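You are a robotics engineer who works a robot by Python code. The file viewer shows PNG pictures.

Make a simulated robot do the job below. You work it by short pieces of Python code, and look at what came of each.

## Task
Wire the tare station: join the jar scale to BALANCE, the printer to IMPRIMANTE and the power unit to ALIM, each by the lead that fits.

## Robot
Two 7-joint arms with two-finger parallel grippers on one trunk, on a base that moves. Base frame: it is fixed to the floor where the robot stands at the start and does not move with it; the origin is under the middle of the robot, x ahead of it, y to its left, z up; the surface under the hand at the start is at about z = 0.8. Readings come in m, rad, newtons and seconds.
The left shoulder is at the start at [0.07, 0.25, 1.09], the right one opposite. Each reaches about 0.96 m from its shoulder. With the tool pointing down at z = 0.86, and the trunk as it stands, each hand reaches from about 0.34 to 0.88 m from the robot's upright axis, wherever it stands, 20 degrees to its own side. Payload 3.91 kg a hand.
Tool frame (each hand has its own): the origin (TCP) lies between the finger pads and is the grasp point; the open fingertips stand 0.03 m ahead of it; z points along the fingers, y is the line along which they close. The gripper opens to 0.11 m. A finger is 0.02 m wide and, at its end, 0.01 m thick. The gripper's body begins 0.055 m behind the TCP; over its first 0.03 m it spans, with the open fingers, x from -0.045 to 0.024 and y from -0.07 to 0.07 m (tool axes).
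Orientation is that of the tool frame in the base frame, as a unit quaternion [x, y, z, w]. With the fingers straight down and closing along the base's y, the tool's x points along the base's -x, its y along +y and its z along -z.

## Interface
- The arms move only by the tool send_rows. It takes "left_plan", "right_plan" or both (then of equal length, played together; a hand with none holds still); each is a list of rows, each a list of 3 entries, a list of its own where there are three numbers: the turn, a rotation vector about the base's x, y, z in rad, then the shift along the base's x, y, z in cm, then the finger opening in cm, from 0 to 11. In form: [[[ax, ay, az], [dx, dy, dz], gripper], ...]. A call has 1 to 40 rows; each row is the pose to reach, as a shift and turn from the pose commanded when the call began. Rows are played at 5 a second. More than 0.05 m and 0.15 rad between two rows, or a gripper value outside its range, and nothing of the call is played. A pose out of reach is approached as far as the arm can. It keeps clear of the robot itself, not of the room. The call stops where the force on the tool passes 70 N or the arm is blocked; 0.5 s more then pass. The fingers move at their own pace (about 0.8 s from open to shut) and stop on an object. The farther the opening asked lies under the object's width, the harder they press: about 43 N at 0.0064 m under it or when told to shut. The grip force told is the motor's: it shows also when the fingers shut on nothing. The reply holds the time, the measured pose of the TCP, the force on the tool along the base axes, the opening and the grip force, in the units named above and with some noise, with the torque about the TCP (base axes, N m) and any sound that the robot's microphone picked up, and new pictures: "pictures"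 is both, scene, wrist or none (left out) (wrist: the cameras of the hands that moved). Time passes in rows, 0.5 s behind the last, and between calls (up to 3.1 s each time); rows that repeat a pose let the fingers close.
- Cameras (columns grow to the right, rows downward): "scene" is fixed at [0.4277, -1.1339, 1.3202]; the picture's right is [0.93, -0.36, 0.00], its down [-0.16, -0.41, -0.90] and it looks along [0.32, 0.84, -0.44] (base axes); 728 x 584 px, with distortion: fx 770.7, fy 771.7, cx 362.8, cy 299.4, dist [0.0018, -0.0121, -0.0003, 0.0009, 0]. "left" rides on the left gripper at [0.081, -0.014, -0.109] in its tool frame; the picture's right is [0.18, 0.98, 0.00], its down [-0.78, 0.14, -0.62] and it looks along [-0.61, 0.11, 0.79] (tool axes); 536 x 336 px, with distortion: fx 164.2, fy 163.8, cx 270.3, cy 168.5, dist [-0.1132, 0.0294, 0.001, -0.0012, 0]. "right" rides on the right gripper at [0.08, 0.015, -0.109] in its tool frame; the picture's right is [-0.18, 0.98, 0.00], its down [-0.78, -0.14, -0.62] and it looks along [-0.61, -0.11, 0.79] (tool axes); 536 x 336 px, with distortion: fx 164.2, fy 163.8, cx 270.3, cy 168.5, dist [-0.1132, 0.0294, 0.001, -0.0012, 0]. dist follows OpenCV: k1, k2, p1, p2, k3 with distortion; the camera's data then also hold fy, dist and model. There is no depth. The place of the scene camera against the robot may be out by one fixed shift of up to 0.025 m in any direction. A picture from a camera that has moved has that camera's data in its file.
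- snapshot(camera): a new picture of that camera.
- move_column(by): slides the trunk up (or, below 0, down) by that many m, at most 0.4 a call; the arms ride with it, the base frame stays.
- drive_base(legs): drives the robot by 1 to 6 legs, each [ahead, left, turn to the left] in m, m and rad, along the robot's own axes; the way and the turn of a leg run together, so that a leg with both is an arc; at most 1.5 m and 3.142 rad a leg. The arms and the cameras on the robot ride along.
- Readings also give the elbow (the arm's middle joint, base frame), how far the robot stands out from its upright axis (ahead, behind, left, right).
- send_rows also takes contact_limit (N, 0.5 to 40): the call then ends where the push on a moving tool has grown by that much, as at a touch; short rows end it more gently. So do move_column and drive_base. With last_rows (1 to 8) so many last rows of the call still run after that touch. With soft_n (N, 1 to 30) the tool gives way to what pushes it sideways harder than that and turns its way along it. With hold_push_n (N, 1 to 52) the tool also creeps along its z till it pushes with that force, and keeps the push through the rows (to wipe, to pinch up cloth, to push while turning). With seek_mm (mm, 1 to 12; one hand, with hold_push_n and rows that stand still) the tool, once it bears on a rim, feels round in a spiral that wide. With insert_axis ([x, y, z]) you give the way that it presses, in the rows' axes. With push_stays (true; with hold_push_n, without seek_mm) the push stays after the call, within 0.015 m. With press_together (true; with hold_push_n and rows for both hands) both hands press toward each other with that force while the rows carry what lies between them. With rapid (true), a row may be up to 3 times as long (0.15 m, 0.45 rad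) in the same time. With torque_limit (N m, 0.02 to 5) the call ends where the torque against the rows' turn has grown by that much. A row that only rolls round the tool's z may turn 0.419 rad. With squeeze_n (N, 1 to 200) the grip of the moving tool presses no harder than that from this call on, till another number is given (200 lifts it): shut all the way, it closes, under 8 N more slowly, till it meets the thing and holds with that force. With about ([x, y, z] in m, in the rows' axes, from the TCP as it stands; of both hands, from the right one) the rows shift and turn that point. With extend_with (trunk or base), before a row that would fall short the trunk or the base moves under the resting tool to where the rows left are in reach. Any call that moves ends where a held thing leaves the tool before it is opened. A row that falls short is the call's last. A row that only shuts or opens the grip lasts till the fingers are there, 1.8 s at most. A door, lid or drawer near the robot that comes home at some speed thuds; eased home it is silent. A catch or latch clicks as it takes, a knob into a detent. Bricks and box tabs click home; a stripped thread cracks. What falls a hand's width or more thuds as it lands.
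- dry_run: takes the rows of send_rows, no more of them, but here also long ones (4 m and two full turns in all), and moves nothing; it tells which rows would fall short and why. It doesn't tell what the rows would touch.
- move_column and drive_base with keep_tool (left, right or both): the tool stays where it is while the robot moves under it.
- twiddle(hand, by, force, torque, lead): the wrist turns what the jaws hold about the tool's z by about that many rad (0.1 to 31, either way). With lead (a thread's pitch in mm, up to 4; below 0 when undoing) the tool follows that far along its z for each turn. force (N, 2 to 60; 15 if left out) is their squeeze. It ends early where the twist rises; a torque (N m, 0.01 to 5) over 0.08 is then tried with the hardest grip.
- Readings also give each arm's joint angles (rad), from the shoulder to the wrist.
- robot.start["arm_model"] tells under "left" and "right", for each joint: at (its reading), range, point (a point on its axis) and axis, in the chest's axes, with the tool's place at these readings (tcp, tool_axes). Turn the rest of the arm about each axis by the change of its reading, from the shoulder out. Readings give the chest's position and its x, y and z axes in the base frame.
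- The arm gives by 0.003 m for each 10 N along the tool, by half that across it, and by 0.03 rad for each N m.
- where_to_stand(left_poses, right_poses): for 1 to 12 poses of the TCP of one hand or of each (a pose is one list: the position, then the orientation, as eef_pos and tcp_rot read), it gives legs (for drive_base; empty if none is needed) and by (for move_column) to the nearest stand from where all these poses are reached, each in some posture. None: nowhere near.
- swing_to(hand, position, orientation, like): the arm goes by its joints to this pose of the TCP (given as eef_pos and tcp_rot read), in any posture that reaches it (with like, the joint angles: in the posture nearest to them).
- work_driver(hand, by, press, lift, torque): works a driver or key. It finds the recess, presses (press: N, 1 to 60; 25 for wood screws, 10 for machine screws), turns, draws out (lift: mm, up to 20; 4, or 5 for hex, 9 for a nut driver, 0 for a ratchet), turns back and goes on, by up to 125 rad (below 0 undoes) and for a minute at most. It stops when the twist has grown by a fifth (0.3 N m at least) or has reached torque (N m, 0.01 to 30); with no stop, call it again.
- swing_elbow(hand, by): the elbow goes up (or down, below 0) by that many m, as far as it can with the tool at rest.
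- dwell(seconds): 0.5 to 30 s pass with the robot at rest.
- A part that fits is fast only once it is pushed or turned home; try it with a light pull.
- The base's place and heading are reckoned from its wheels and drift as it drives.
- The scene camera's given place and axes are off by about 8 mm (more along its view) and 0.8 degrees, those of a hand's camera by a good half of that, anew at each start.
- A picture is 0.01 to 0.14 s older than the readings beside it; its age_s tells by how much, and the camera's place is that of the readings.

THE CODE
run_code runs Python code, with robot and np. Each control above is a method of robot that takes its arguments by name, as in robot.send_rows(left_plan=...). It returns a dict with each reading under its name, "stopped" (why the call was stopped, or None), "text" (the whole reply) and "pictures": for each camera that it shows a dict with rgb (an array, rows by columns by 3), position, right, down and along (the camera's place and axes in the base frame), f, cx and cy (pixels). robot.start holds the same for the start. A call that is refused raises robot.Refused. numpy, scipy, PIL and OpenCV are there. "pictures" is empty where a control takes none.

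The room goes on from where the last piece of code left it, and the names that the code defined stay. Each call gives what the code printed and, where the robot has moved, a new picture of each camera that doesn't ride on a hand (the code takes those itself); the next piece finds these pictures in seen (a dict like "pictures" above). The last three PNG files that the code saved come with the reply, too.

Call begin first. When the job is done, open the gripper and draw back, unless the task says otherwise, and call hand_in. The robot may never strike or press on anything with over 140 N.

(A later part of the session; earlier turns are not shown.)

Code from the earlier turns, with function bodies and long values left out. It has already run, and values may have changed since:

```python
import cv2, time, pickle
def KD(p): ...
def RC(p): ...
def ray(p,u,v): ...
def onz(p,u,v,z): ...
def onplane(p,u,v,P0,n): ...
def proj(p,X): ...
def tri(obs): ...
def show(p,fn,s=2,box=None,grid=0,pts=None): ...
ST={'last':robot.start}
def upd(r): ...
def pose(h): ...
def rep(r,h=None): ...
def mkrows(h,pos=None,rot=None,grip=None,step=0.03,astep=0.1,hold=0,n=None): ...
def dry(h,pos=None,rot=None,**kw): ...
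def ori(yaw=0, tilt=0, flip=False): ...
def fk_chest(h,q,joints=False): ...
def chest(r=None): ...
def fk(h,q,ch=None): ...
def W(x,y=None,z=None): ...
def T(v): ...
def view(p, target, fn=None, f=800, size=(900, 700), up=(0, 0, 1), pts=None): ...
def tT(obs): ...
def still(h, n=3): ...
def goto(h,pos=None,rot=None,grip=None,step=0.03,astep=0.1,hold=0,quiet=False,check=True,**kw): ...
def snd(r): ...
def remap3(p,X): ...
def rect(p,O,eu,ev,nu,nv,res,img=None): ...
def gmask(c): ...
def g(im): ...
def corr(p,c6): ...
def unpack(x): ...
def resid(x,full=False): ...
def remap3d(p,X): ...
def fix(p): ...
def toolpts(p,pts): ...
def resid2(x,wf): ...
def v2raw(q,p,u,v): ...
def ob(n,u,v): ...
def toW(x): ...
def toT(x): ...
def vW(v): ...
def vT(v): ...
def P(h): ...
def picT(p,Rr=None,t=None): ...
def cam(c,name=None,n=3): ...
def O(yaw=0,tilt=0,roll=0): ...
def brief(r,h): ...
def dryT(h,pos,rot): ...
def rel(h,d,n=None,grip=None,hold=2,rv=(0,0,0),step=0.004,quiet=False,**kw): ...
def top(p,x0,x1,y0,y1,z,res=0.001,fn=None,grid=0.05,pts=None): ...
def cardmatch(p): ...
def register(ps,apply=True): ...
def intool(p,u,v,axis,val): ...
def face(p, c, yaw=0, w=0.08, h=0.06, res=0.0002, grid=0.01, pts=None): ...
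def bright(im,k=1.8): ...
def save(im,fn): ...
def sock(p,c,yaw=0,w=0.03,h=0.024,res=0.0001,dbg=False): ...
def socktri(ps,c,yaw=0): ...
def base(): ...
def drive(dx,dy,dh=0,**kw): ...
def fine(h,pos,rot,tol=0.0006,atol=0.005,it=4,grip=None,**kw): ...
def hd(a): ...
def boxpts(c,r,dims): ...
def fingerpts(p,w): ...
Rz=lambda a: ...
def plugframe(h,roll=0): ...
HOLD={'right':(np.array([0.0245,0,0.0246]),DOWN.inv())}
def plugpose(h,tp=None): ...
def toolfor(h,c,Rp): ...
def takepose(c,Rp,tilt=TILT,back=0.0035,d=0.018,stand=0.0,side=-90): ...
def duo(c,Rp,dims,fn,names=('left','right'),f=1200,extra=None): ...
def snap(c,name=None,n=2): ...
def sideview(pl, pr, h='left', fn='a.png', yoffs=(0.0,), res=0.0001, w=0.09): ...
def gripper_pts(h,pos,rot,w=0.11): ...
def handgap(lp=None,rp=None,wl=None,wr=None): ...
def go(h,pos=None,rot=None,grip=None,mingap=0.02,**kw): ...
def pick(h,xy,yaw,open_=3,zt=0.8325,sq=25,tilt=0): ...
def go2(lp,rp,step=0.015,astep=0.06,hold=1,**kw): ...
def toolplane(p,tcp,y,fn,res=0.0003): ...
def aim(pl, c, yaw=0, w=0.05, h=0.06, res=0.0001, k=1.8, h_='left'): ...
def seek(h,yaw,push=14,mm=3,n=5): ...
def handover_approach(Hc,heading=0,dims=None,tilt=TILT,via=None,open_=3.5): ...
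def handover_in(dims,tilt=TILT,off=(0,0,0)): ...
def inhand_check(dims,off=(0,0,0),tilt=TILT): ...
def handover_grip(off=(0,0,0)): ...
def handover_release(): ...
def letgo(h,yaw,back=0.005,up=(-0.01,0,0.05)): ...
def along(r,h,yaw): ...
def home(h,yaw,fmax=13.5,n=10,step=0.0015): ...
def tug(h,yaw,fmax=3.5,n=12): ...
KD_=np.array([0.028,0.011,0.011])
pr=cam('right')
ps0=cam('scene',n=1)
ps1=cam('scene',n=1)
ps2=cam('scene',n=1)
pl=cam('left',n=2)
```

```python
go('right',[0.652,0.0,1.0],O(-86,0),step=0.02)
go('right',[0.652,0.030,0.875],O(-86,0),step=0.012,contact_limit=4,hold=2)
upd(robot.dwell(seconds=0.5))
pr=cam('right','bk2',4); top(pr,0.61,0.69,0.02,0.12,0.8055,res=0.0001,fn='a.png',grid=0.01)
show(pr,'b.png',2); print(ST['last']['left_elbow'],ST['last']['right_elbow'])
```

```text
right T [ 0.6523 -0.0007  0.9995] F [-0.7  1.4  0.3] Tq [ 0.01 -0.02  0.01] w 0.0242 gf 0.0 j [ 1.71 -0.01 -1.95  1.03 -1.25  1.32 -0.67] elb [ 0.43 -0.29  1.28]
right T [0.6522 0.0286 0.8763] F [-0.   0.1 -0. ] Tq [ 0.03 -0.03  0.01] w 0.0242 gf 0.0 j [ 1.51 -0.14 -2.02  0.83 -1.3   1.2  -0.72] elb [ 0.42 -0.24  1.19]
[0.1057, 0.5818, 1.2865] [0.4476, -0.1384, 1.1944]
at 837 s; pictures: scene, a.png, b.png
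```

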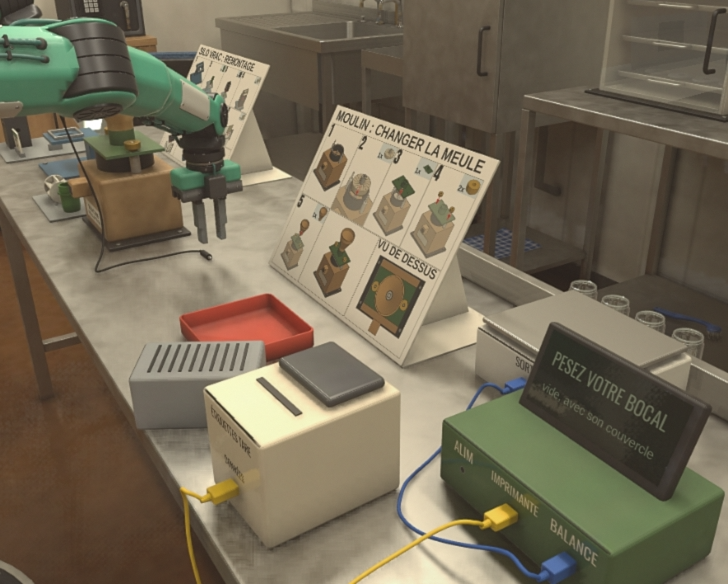

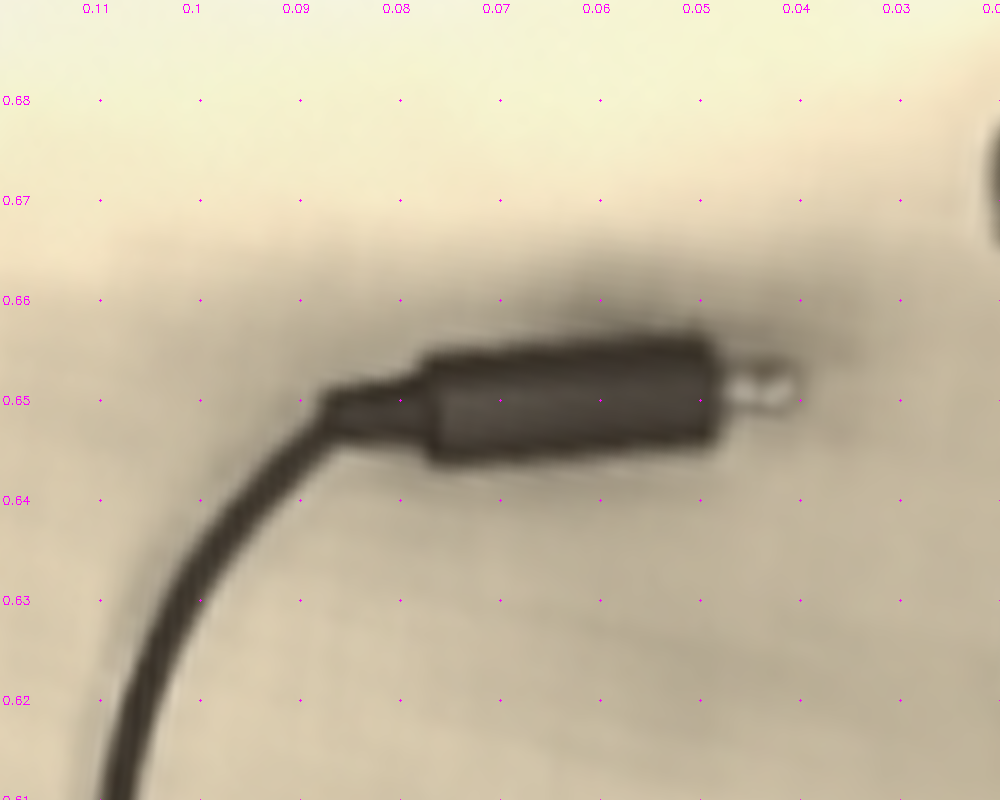

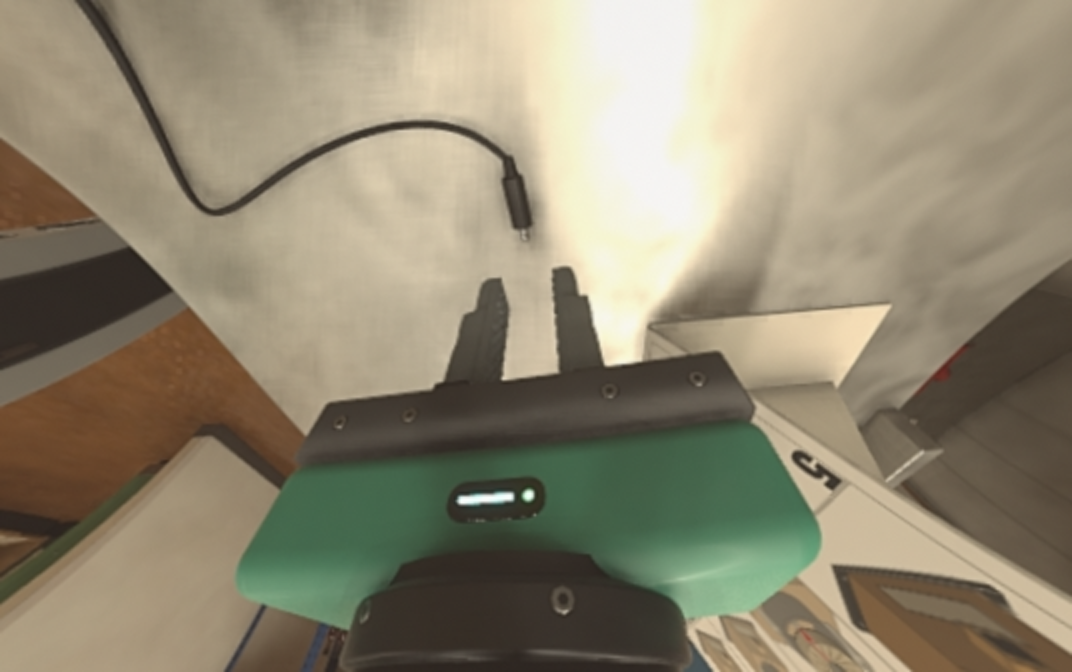

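```python
pc=np.array([0.650,0.0637,0.8055]); ph=-86.2
tp=pc+0.0258*hd(ph); tp[2]=0.845
go('right',tp,O(ph,0),step=0.006,contact_limit=3,hold=2,quiet=True)
fine('right',tp,O(ph,0),it=1)
tp[2]=0.8315
go('right',tp,O(ph,0),step=0.003,contact_limit=3,hold=2)
upd(robot.dwell(seconds=0.5))
pr=cam('right','bk2b',4); 
tt,tr=pr['tcp']
c,Rp=plugpose('right',pr['tcp'])
print(P('right')[0],tt,tr.inv().apply(pc-tt))
view(pr,c,'a.png',f=1500,pts=list(boxpts(c,Rp,KD_)))
top(pr,0.61,0.69,0.02,0.12,0.8055,res=0.0001,fn='b.png',grid=0.01)
```

```text
fine right d mm [-0.1  0.9 -0.6] drot deg [ 0.21 -0.42  0.02] F [-0.3 -0.4 -0.6] it 1
right T [0.6517 0.0377 0.8327] F [ 0.1 -0.1 -0.3] Tq [-0.01 -0.03 -0.01] w 0.0242 gf 0.0 j [ 1.43 -0.19 -2.04  0.73 -1.33  1.18 -0.75] elb [ 0.41 -0.22  1.16]
[0.6517 0.0377 0.8328] [0.6505 0.0388 0.8328] [0.025  0.0012 0.0272]
at 841 s; pictures: scene, a.png, b.png
```

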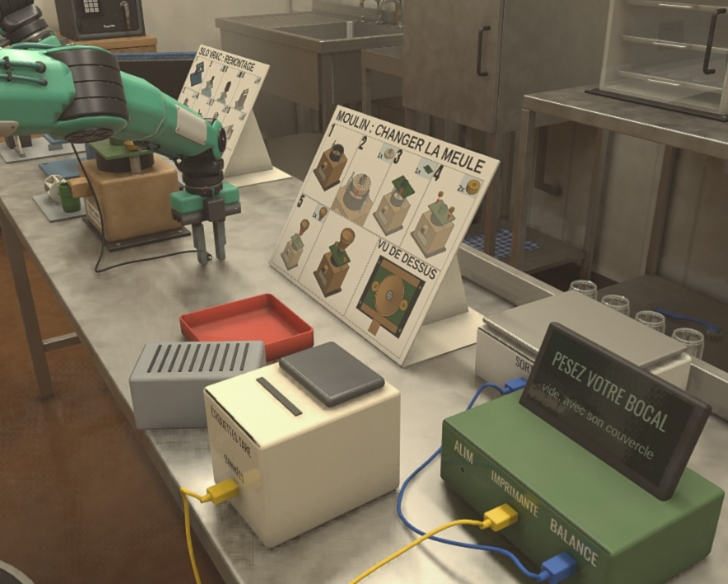

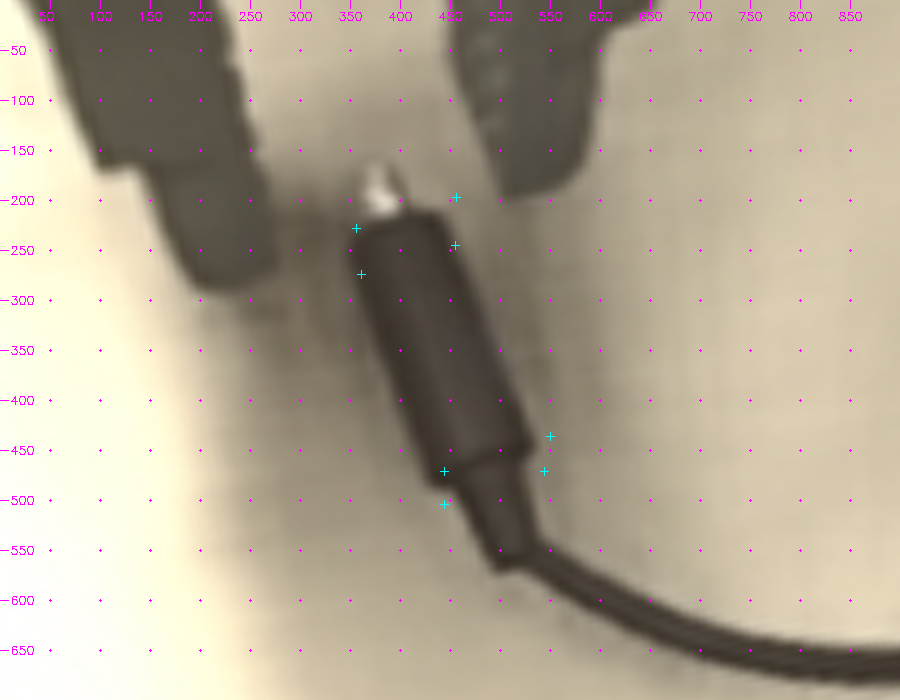

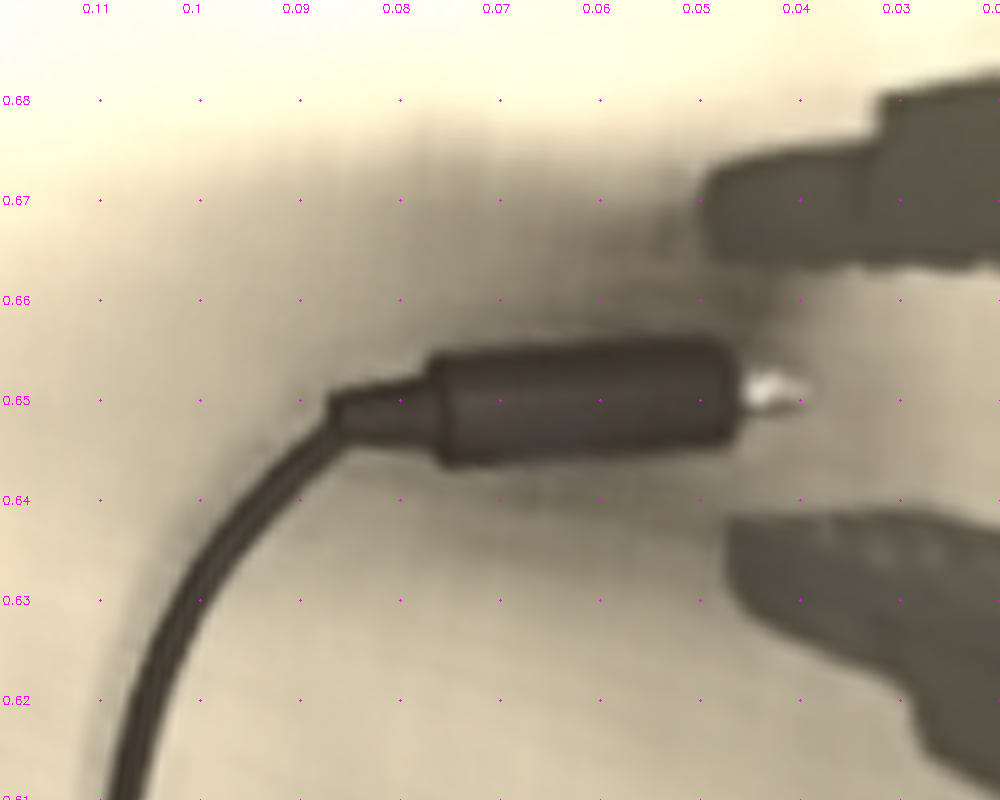

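```python
r=rel('right',[0,-0.0005,-0.0013],step=0.001,hold=3)
r=rel('right',[0,0,0],grip=0,hold=6,squeeze_n=30)
w=ST['last']['right_width']
if 0.003<w<0.006:
    r=rel('right',[0,0,0.04],step=0.005)
upd(robot.dwell(seconds=0.5))
pr=cam('right','bk2_lift',4)
c,Rp=plugpose('right',pr['tcp']); print(c,Rp.as_euler('xyz',degrees=True))
view(pr,c,'a.png',f=1500,pts=list(boxpts(c,Rp,KD_)))
```

```text
right T [0.6511 0.0359 0.8302] F [-0.  -0.   0.1] Tq [ 0.01 -0.04 -0.04] w 0.0242 gf 0.0 j [ 1.43 -0.19 -2.04  0.73 -1.33  1.17 -0.75] elb [ 0.42 -0.22  1.16]
right T [0.6516 0.037  0.8308] F [-0.1 -0.1  0.5] Tq [-0.03 -0.04  0.02] w 0.0042 gf 27.2 j [ 1.43 -0.19 -2.04  0.72 -1.33  1.17 -0.74] elb [ 0.41 -0.22  1.16]
right T [0.6516 0.0366 0.8704] F [-0.1 -0.  -0.1] Tq [-0.02 -0.05  0.03] w 0.0042 gf 26.9 j [ 1.5  -0.16 -2.02  0.81 -1.32  1.21 -0.71] elb [ 0.42 -0.23  1.19]
[0.6501 0.0625 0.846 ] [  0.1166  -0.0359 -86.4681]
at 847 s; pictures: scene, a.png
```

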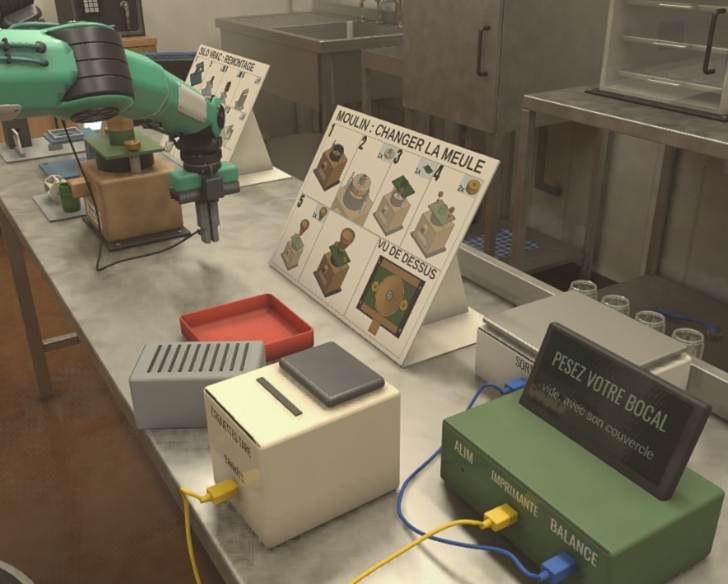

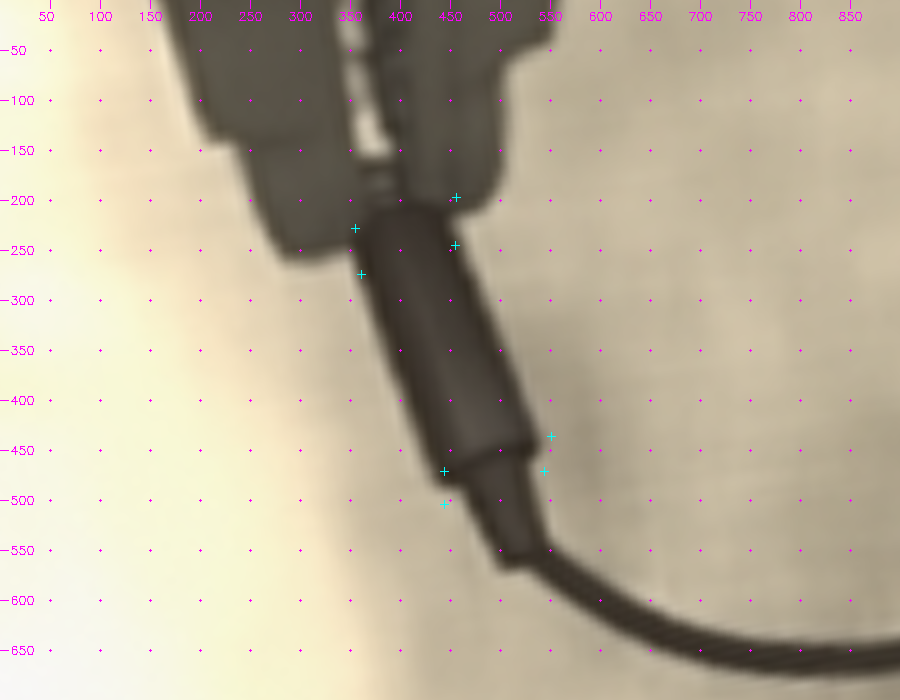

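```python
go('right',[0.64,-0.03,1.0],O(-80,0),step=0.012,quiet=True)
go('right',[0.56,-0.21,1.19],O(-70,0),step=0.012)
go('left',[0.465,0.14,1.19],O(-10,22,0),step=0.012,hold=3)
upd(robot.dwell(seconds=1))
pl=cam('left'); pr=cam('right'); show(pl,'a.png',2); show(pr,'b.png',2)
```

```text
right T [ 0.5611 -0.21    1.1912] F [ 0.3 -0.3 -0.9] Tq [0.   0.02 0.02] w 0.0042 gf 26.5 j [ 2.08  0.56 -1.88  1.63 -1.15  1.52 -0.94] elb [ 0.33 -0.51  1.39]
left T [0.4636 0.1404 1.1899] F [-0.1  0.2  0.3] Tq [-0.03 -0.03  0.02] w 0.0103 gf 42.8 j [ 2.12  0.92 -1.77  2.2  -1.5   1.4  -2.03] elb [0.26 0.5  1.36]
at 860 s; pictures: scene, a.png, b.png
```

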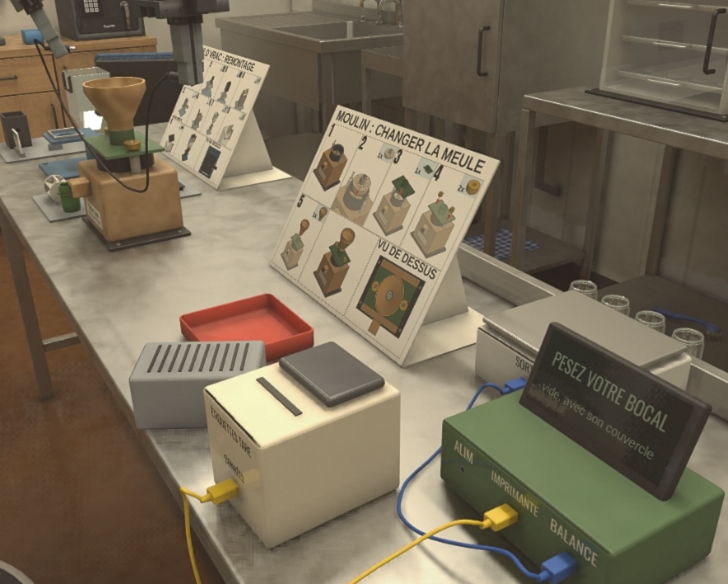

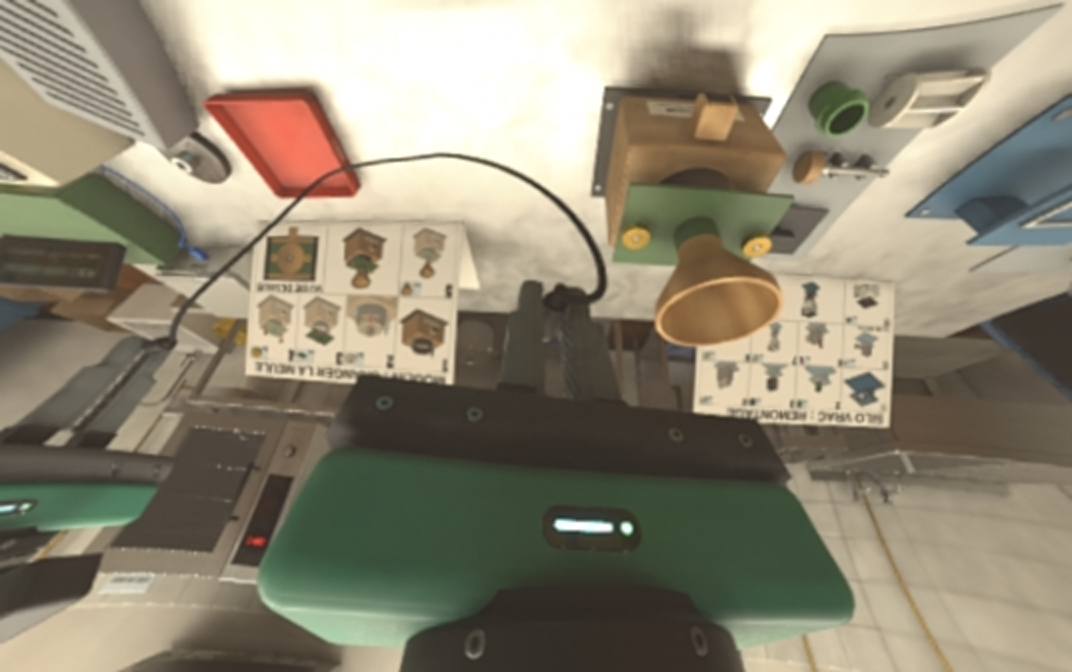

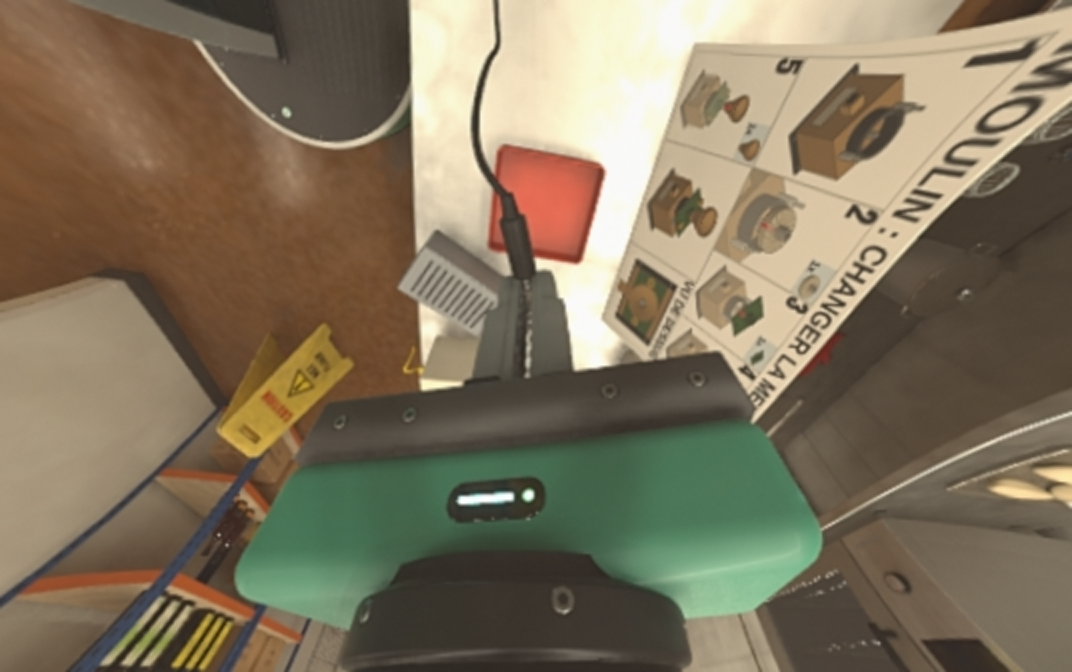

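```python
b,h=base()
drive(-0.15-b[0],-0.54-b[1],0)
upd(robot.dwell(seconds=1))
pl=cam('left','l_psu',3); pr=cam('right','r_psu',3); show(pl,'a.png',2); show(pr,'b.png',2)
register([pl],True)
print(base(),P('left')[0],P('right')[0])
```

```text
base (array([-0.1515, -0.5425]), np.float64(-0.5536105755545002)) None
matches [8] dx,dy,dyaw [-0.0038 -0.0004 -0.    ] res 0.06451487893340868
(array([-0.1477, -0.5421]), np.float64(-0.5529950288232744)) [ 0.354  -0.3478  1.1892] [ 0.4508 -0.6982  1.1899]
at 865 s; pictures: scene, a.png, b.png
```

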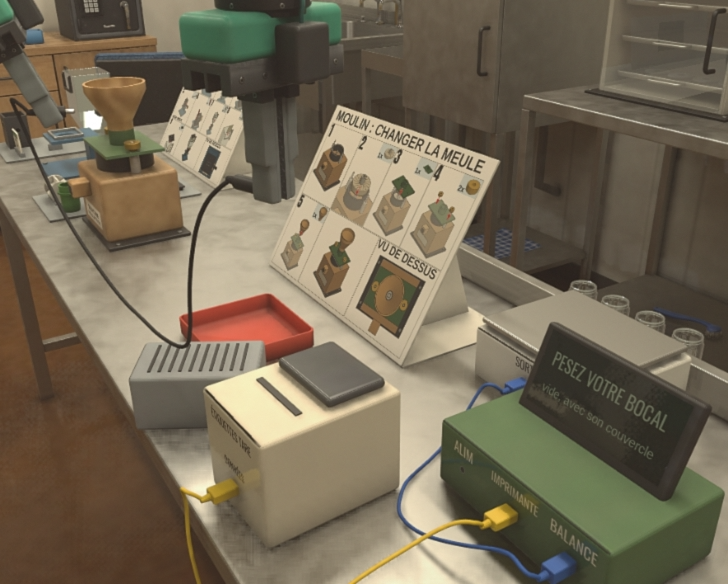

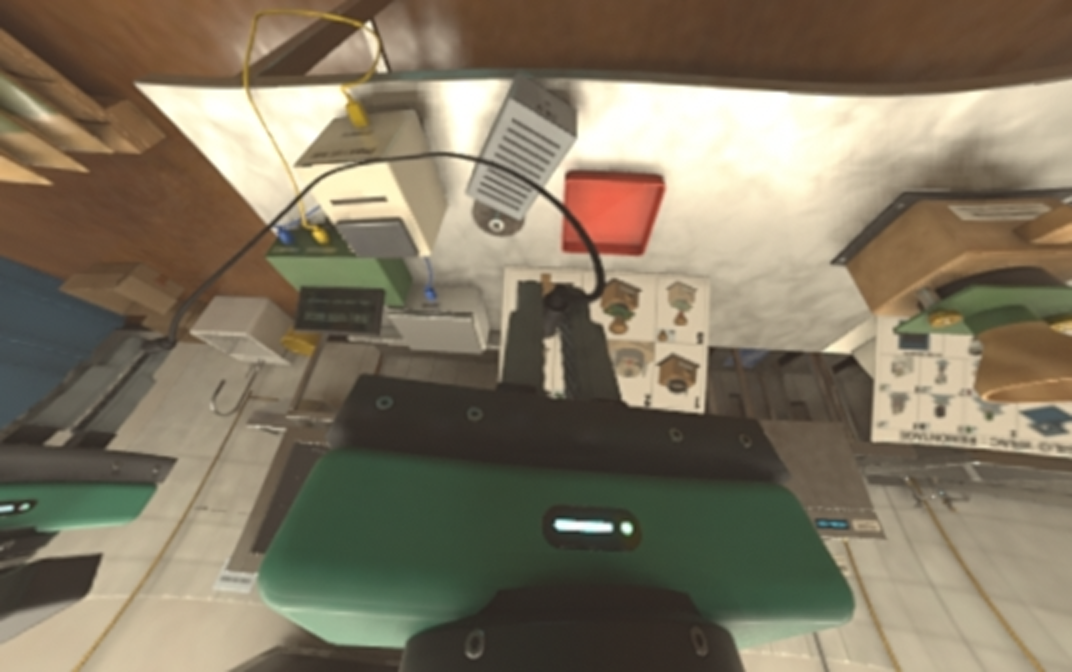

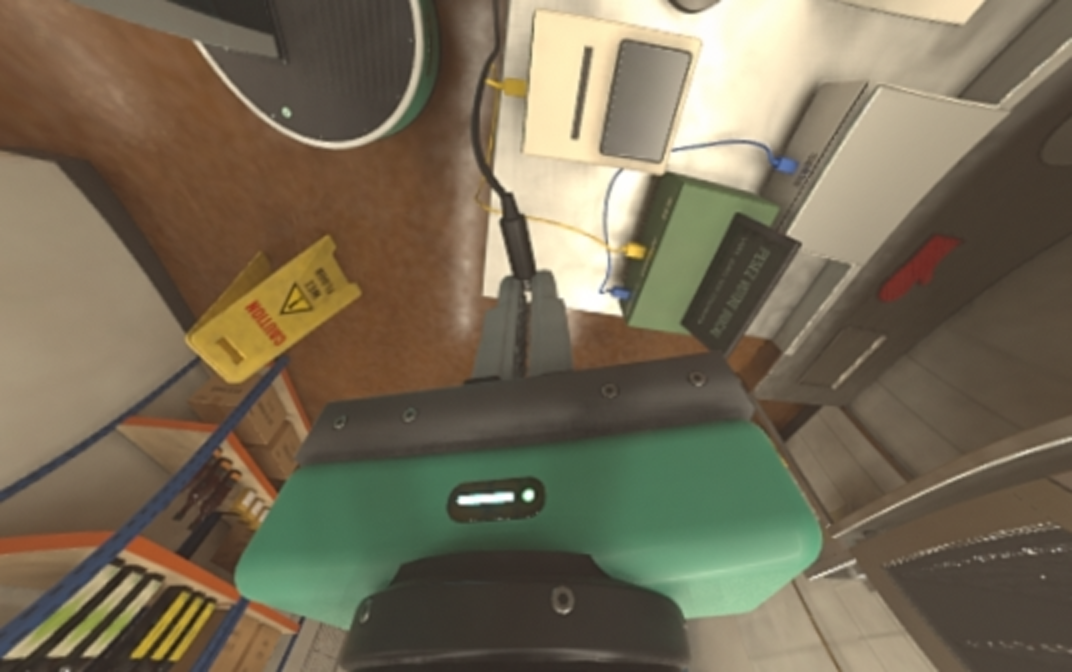

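```python
SK=np.array([0.404,-0.368,0.839]); SY=-30
def ins(gap,dy=0,dz=0,roll=0):
    return toolfor('left',SK-hd(SY)*(0.0225+gap)+hd(SY+90)*dy+[0,0,dz],plugframe(SY,roll))
print(ins(0.05)[0], dryT('left',*ins(0.05)))
go('right',[0.42,-0.63,1.13],O(-75,0),step=0.012)
go('left',*ins(0.06,dz=0.06),step=0.012,hold=2)
upd(robot.dwell(seconds=0.8))
pl=cam('left','psu_a',4); show(pl,'a.png',2)
save(bright(face(pl,SK,SY,0.12,0.10,0.00015,grid=0.01),1.3),'b.png')
```

```text
every row is in reach
[ 0.3313 -0.3261  0.8559] True
right T [ 0.4205 -0.6299  1.1305] F [-0.1  0.4  0.4] Tq [-0.01  0.01 -0.03] w 0.0042 gf 26.8 j [ 2.02  0.46 -1.91  1.73 -1.19  1.39 -0.68] elb [ 0.25 -0.96  1.38]
left T [ 0.3236 -0.3211  0.9168] F [ 0.  -0.1 -0.4] Tq [-0.02  0.01  0.  ] w 0.0103 gf 43.1 j [ 1.63  1.07 -2.08  2.31 -2.26  0.92 -2.17] elb [0.13 0.05 1.22]
at 874 s; pictures: scene, a.png, b.png
```

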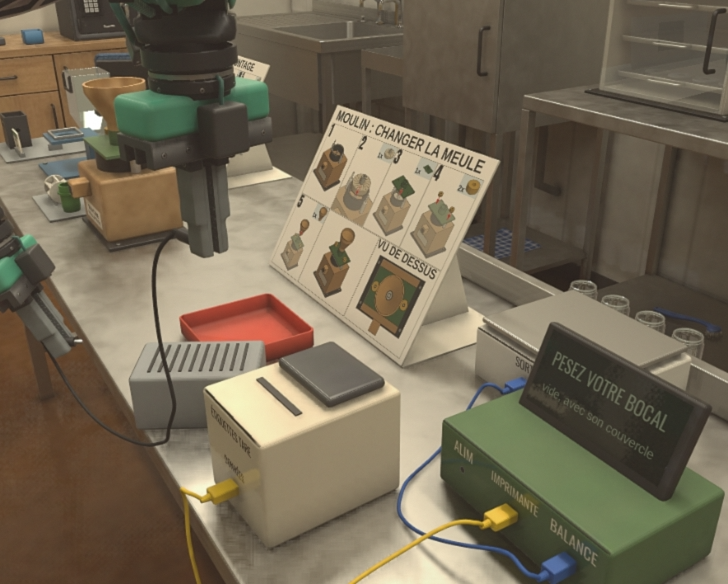

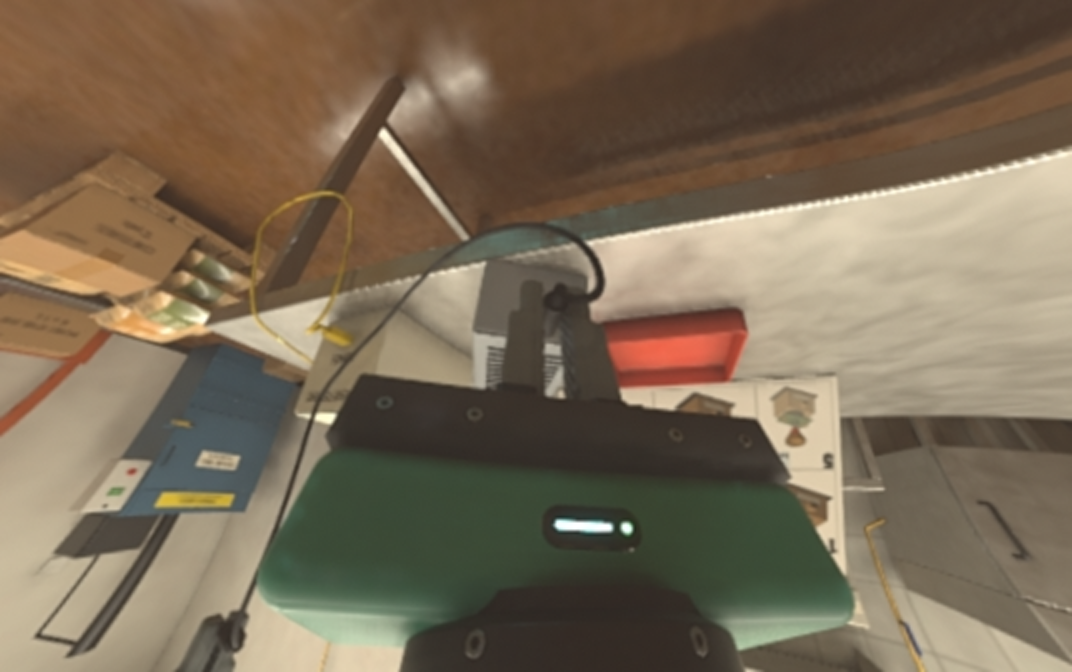

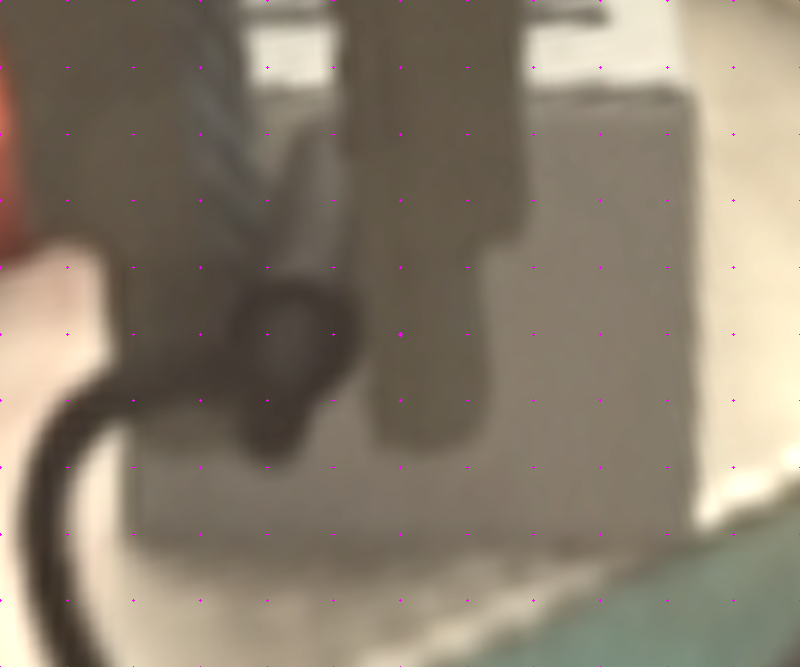

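```python
go('left',*ins(0.045,dy=0.04,dz=0.0),step=0.01,hold=2,contact_limit=4)
upd(robot.dwell(seconds=0.8))
pa=cam('left','psu_b',5); ia=bright(face(pa,SK,SY,0.12,0.10,0.00015,grid=0.01),1.3)
go('left',*ins(0.045,dy=-0.04,dz=0.0),step=0.01,hold=2,contact_limit=4)
upd(robot.dwell(seconds=0.8))
pb=cam('left','psu_c',5); ib=bright(face(pb,SK,SY,0.12,0.10,0.00015,grid=0.01),1.3)
save(np.hstack([ia,ib]),'b.png'); print(pa['position'],pb['position'])
```

```text
left T [ 0.3552 -0.293   0.8561] F [-0.1  0.2 -0.4] Tq [-0.03 -0.03 -0.02] w 0.0103 gf 43.0 j [ 1.52  1.05 -2.11  2.14 -2.32  0.79 -2.24] elb [0.14 0.04 1.2 ]
left T [ 0.3165 -0.3643  0.8555] F [ 0.4  0.  -0.2] Tq [ 0.    0.01 -0.02] w 0.0103 gf 43.0 j [ 1.46  0.91 -2.07  2.25 -2.46  0.95 -1.98] elb [0.19 0.01 1.18]
[ 0.2345 -0.2485  0.9221] [ 0.1952 -0.3194  0.9215]
at 883 s; pictures: scene, b.png
```

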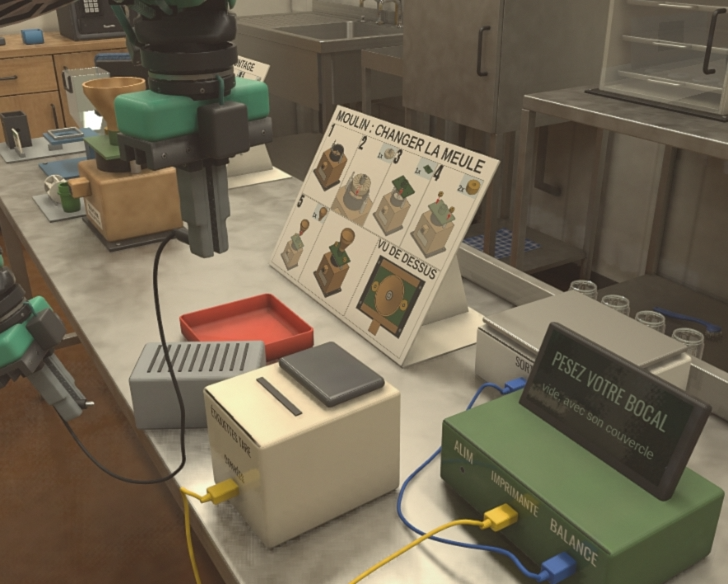

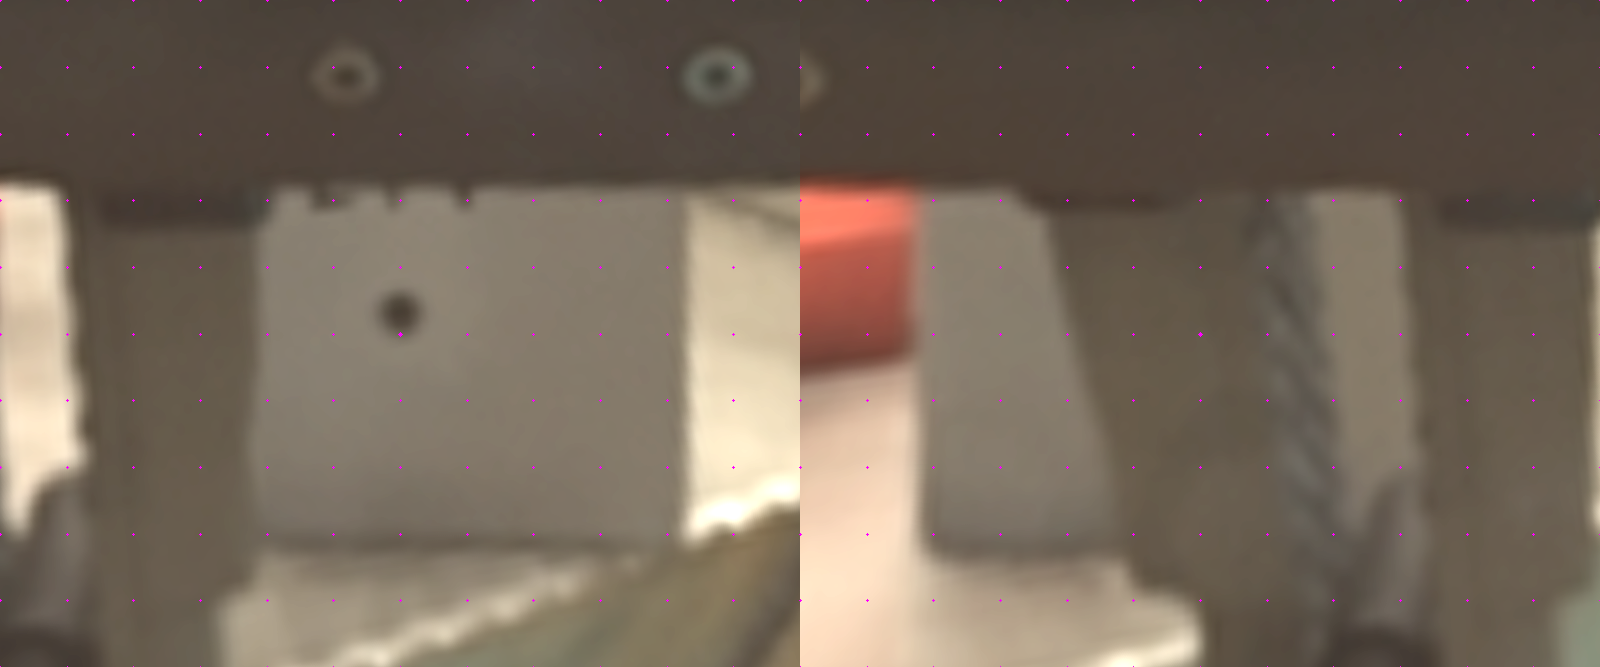

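```python
go('left',*ins(0.045,dy=-0.07,dz=0.01),step=0.01,hold=2,contact_limit=4)
upd(robot.dwell(seconds=0.8))
pb=cam('left','psu_c',5); ib=bright(face(pb,SK,SY,0.12,0.10,0.00015,grid=0.01),1.3)
go('left',*ins(0.015,dy=0.03,dz=0.06),step=0.01,hold=2,contact_limit=4)
upd(robot.dwell(seconds=0.8))
pc_=cam('left','psu_d',5); ic=bright(face(pc_,SK,SY,0.12,0.10,0.00015,grid=0.01),1.3)
save(np.hstack([ib,ic]),'b.png'); print(pb['position'],pc_['position'])
```

```text
left T [ 0.2999 -0.3894  0.8663] F [ 0.   0.4 -0.1] Tq [ 0.    0.02 -0.01] w 0.0103 gf 44.1 j [ 1.44  0.86 -2.04  2.3  -2.48  1.03 -1.91] elb [ 0.2  -0.01  1.18]
left T [ 0.3766 -0.3171  0.9151] F [ 0.2  0.2 -0.3] Tq [-0.    0.04  0.02] w 0.0103 gf 42.8 j [ 1.6   1.01 -2.03  2.15 -2.17  0.88 -2.28] elb [0.16 0.03 1.23]
[ 0.1787 -0.3444  0.9316] [ 0.2547 -0.2733  0.9805]
at 892 s; pictures: scene, b.png
```

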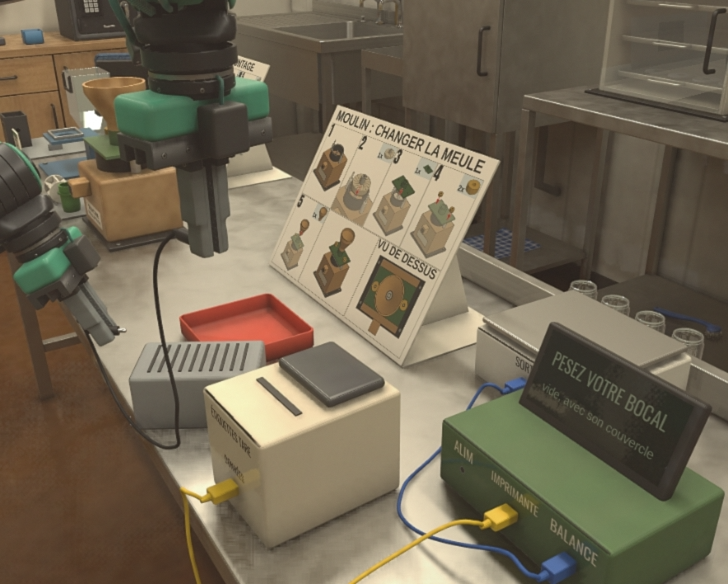

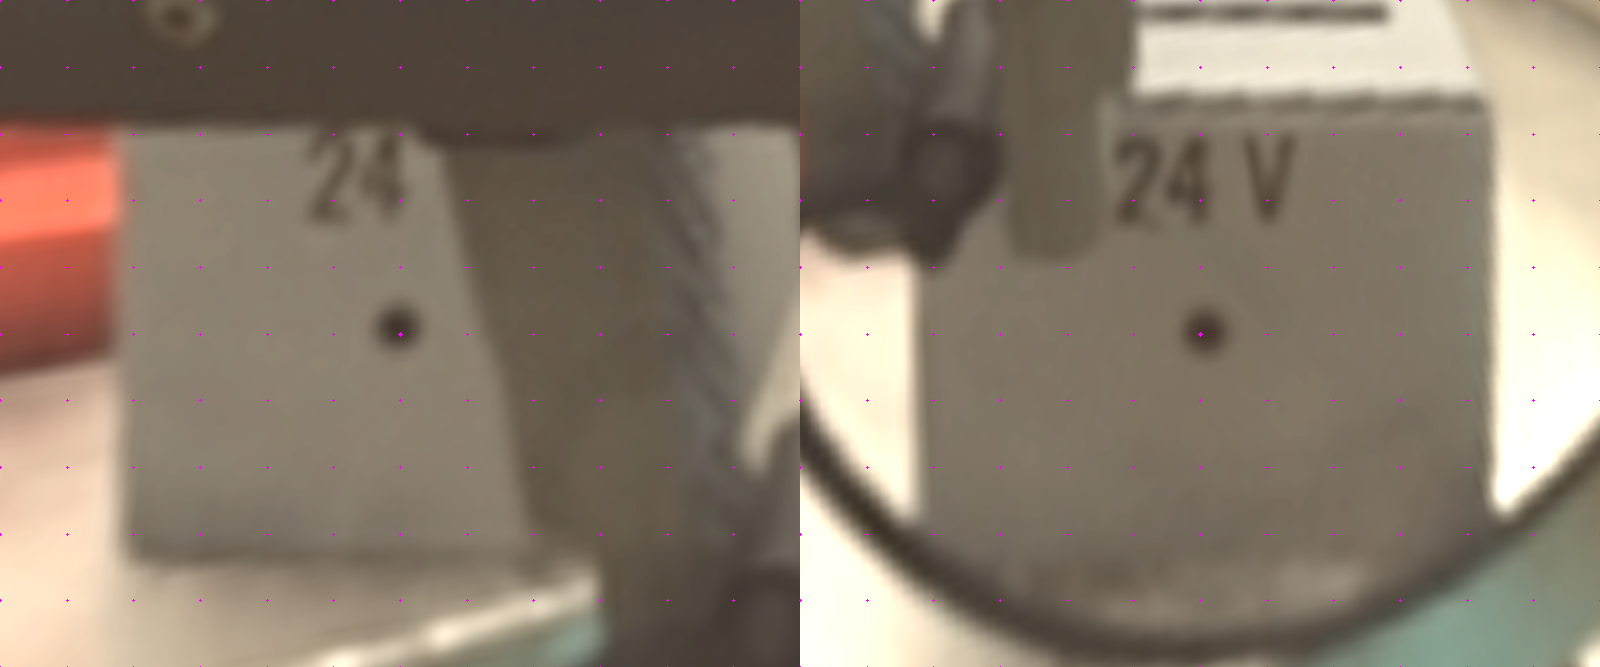

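```python
SK=np.array([0.4035,-0.3679,0.8405])
go('left',*ins(0.03,dz=0.02),step=0.008,hold=1,contact_limit=4,quiet=True)
go('left',*ins(0.012),step=0.005,hold=2,contact_limit=3)
fine('left',*ins(0.012),it=1)
upd(robot.dwell(seconds=0.8))
pl=cam('left','psu_e',6)
save(aim(pl,SK,SY,w=0.07,h=0.09,k=1.8),'a.png')
ps=cam('scene',n=4); c,Rp=plugpose('left')
view(ps,c+hd(SY)*0.02,'b.png',f=6000,pts=[SK,c+Rp.apply([0.0225,0,0]),c+Rp.apply([-0.014,0,0])])
```

```text
left T [ 0.3627 -0.3468  0.8574] F [ 0.3 -0.1 -0.4] Tq [0.03 0.04 0.01] w 0.0103 gf 42.9 j [ 1.45  0.92 -2.03  2.11 -2.36  0.87 -2.13] elb [0.18 0.01 1.19]
fine left d mm [ 1.2 -0.8 -0.5] drot deg [ 0.05 -0.   -0.09] F [ 0.2 -0.5  0.2] it 1
tip [ 0.3936 -0.362   0.8406] gap 0.0115 hit [ 0.4036 -0.3678  0.8406] plug rpy [ -0.1   0.  -30.1]
at 898 s; pictures: scene, a.png, b.png
```

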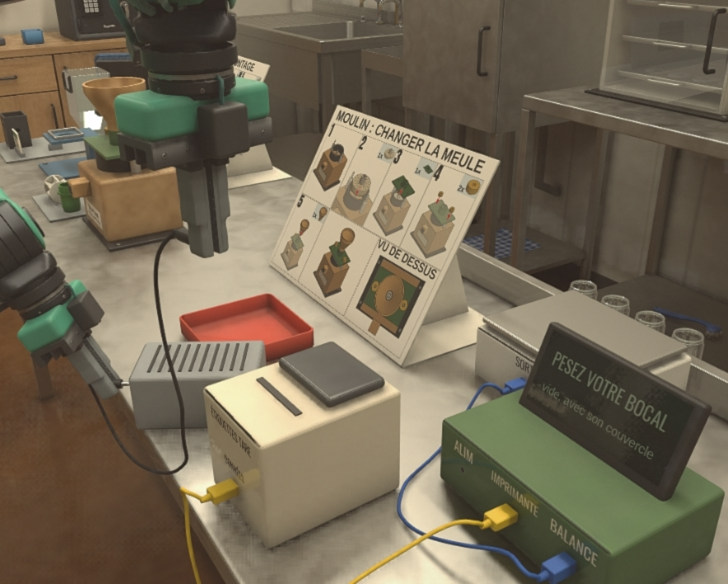

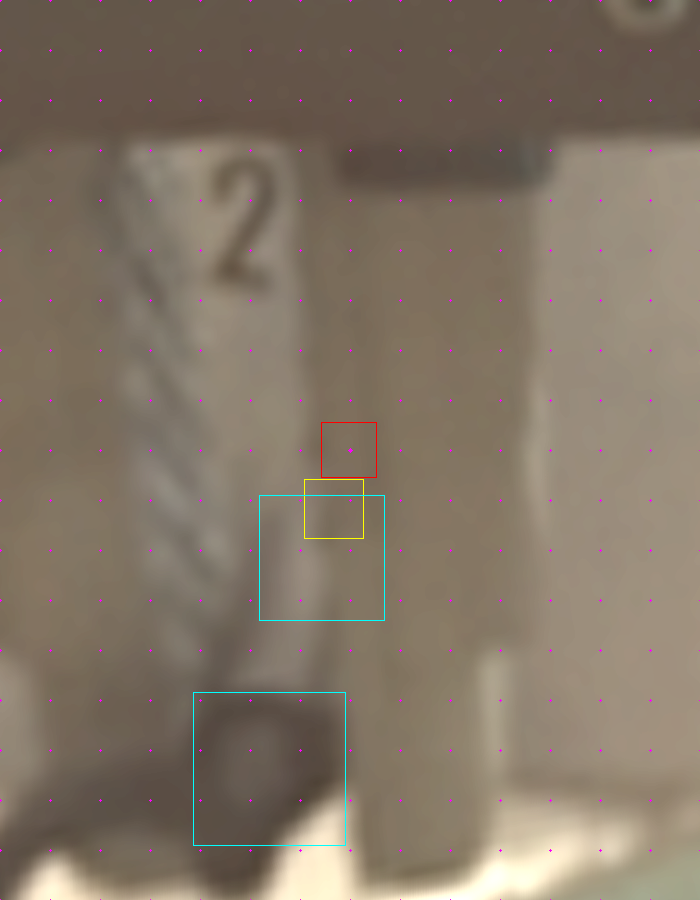

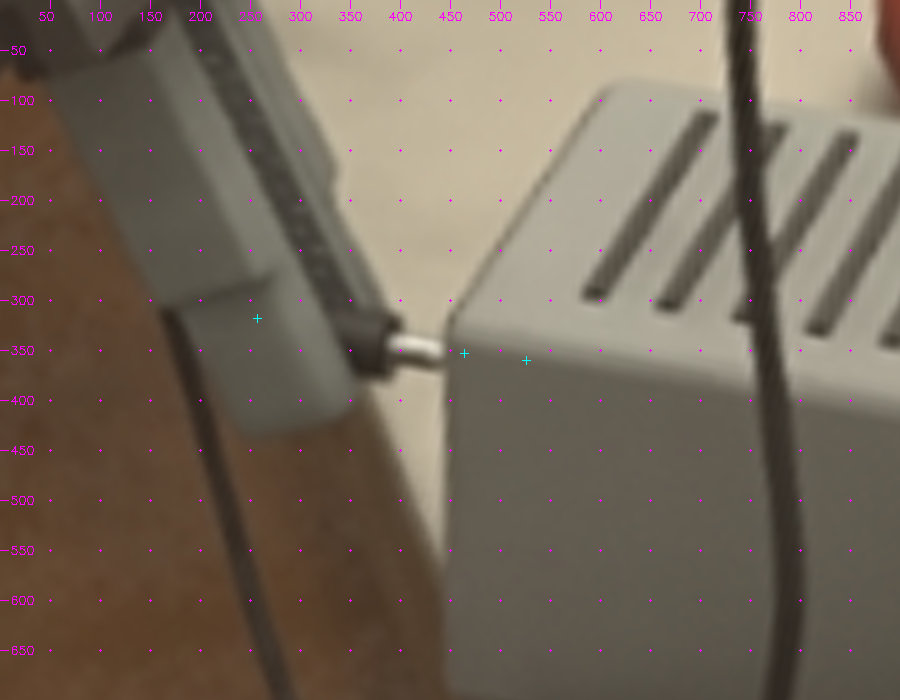

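```python
p0=P('left')[0]
r=rel('left',list(hd(SY)*0.019+hd(SY+90)*0.0003),step=0.002,hold=2,contact_limit=4); snd(r)
upd(robot.dwell(seconds=0.5)); brief(ST['last'],'left')
c,Rp=plugpose('left'); print('tip depth mm',1000*(c+Rp.apply([0.0225,0,0])-SK)@hd(SY), Rz(SY).inv().apply(P('left')[0]-p0))
pl=cam('left','psu_f',4)
save(aim(pl,SK,SY,w=0.07,h=0.09,k=1.8),'a.png')
```

```text
left T [ 0.3777 -0.3517  0.8565] F [-0.  -0.2 -0.6] Tq [-0.01  0.05  0.04] w 0.0103 gf 42.6 j [ 1.46  0.89 -2.02  2.07 -2.32  0.86 -2.15] elb [0.19 0.   1.19]
STOPPED stopped in row 10 (left hand): the force on the tool changed by as much as was asked; the commanded pose now lies on the row's line, as far along as the tool got
left T [ 0.3777 -0.3517  0.8565] F [-1.   0.5 -0.7] Tq [-0.02  0.06 -0.03] w 0.0103 gf 43.4 j [ 1.46  0.89 -2.02  2.07 -2.32  0.86 -2.15] elb [0.19 0.   1.19]
tip depth mm 3.456649795198936 [ 0.0141  0.0013 -0.0004]
tip [ 0.4069 -0.3693  0.8391] gap -0.0036 hit [ 0.4037 -0.3675  0.8391] plug rpy [  0.    0.1 -30. ]
at 901 s; pictures: scene, a.png
```

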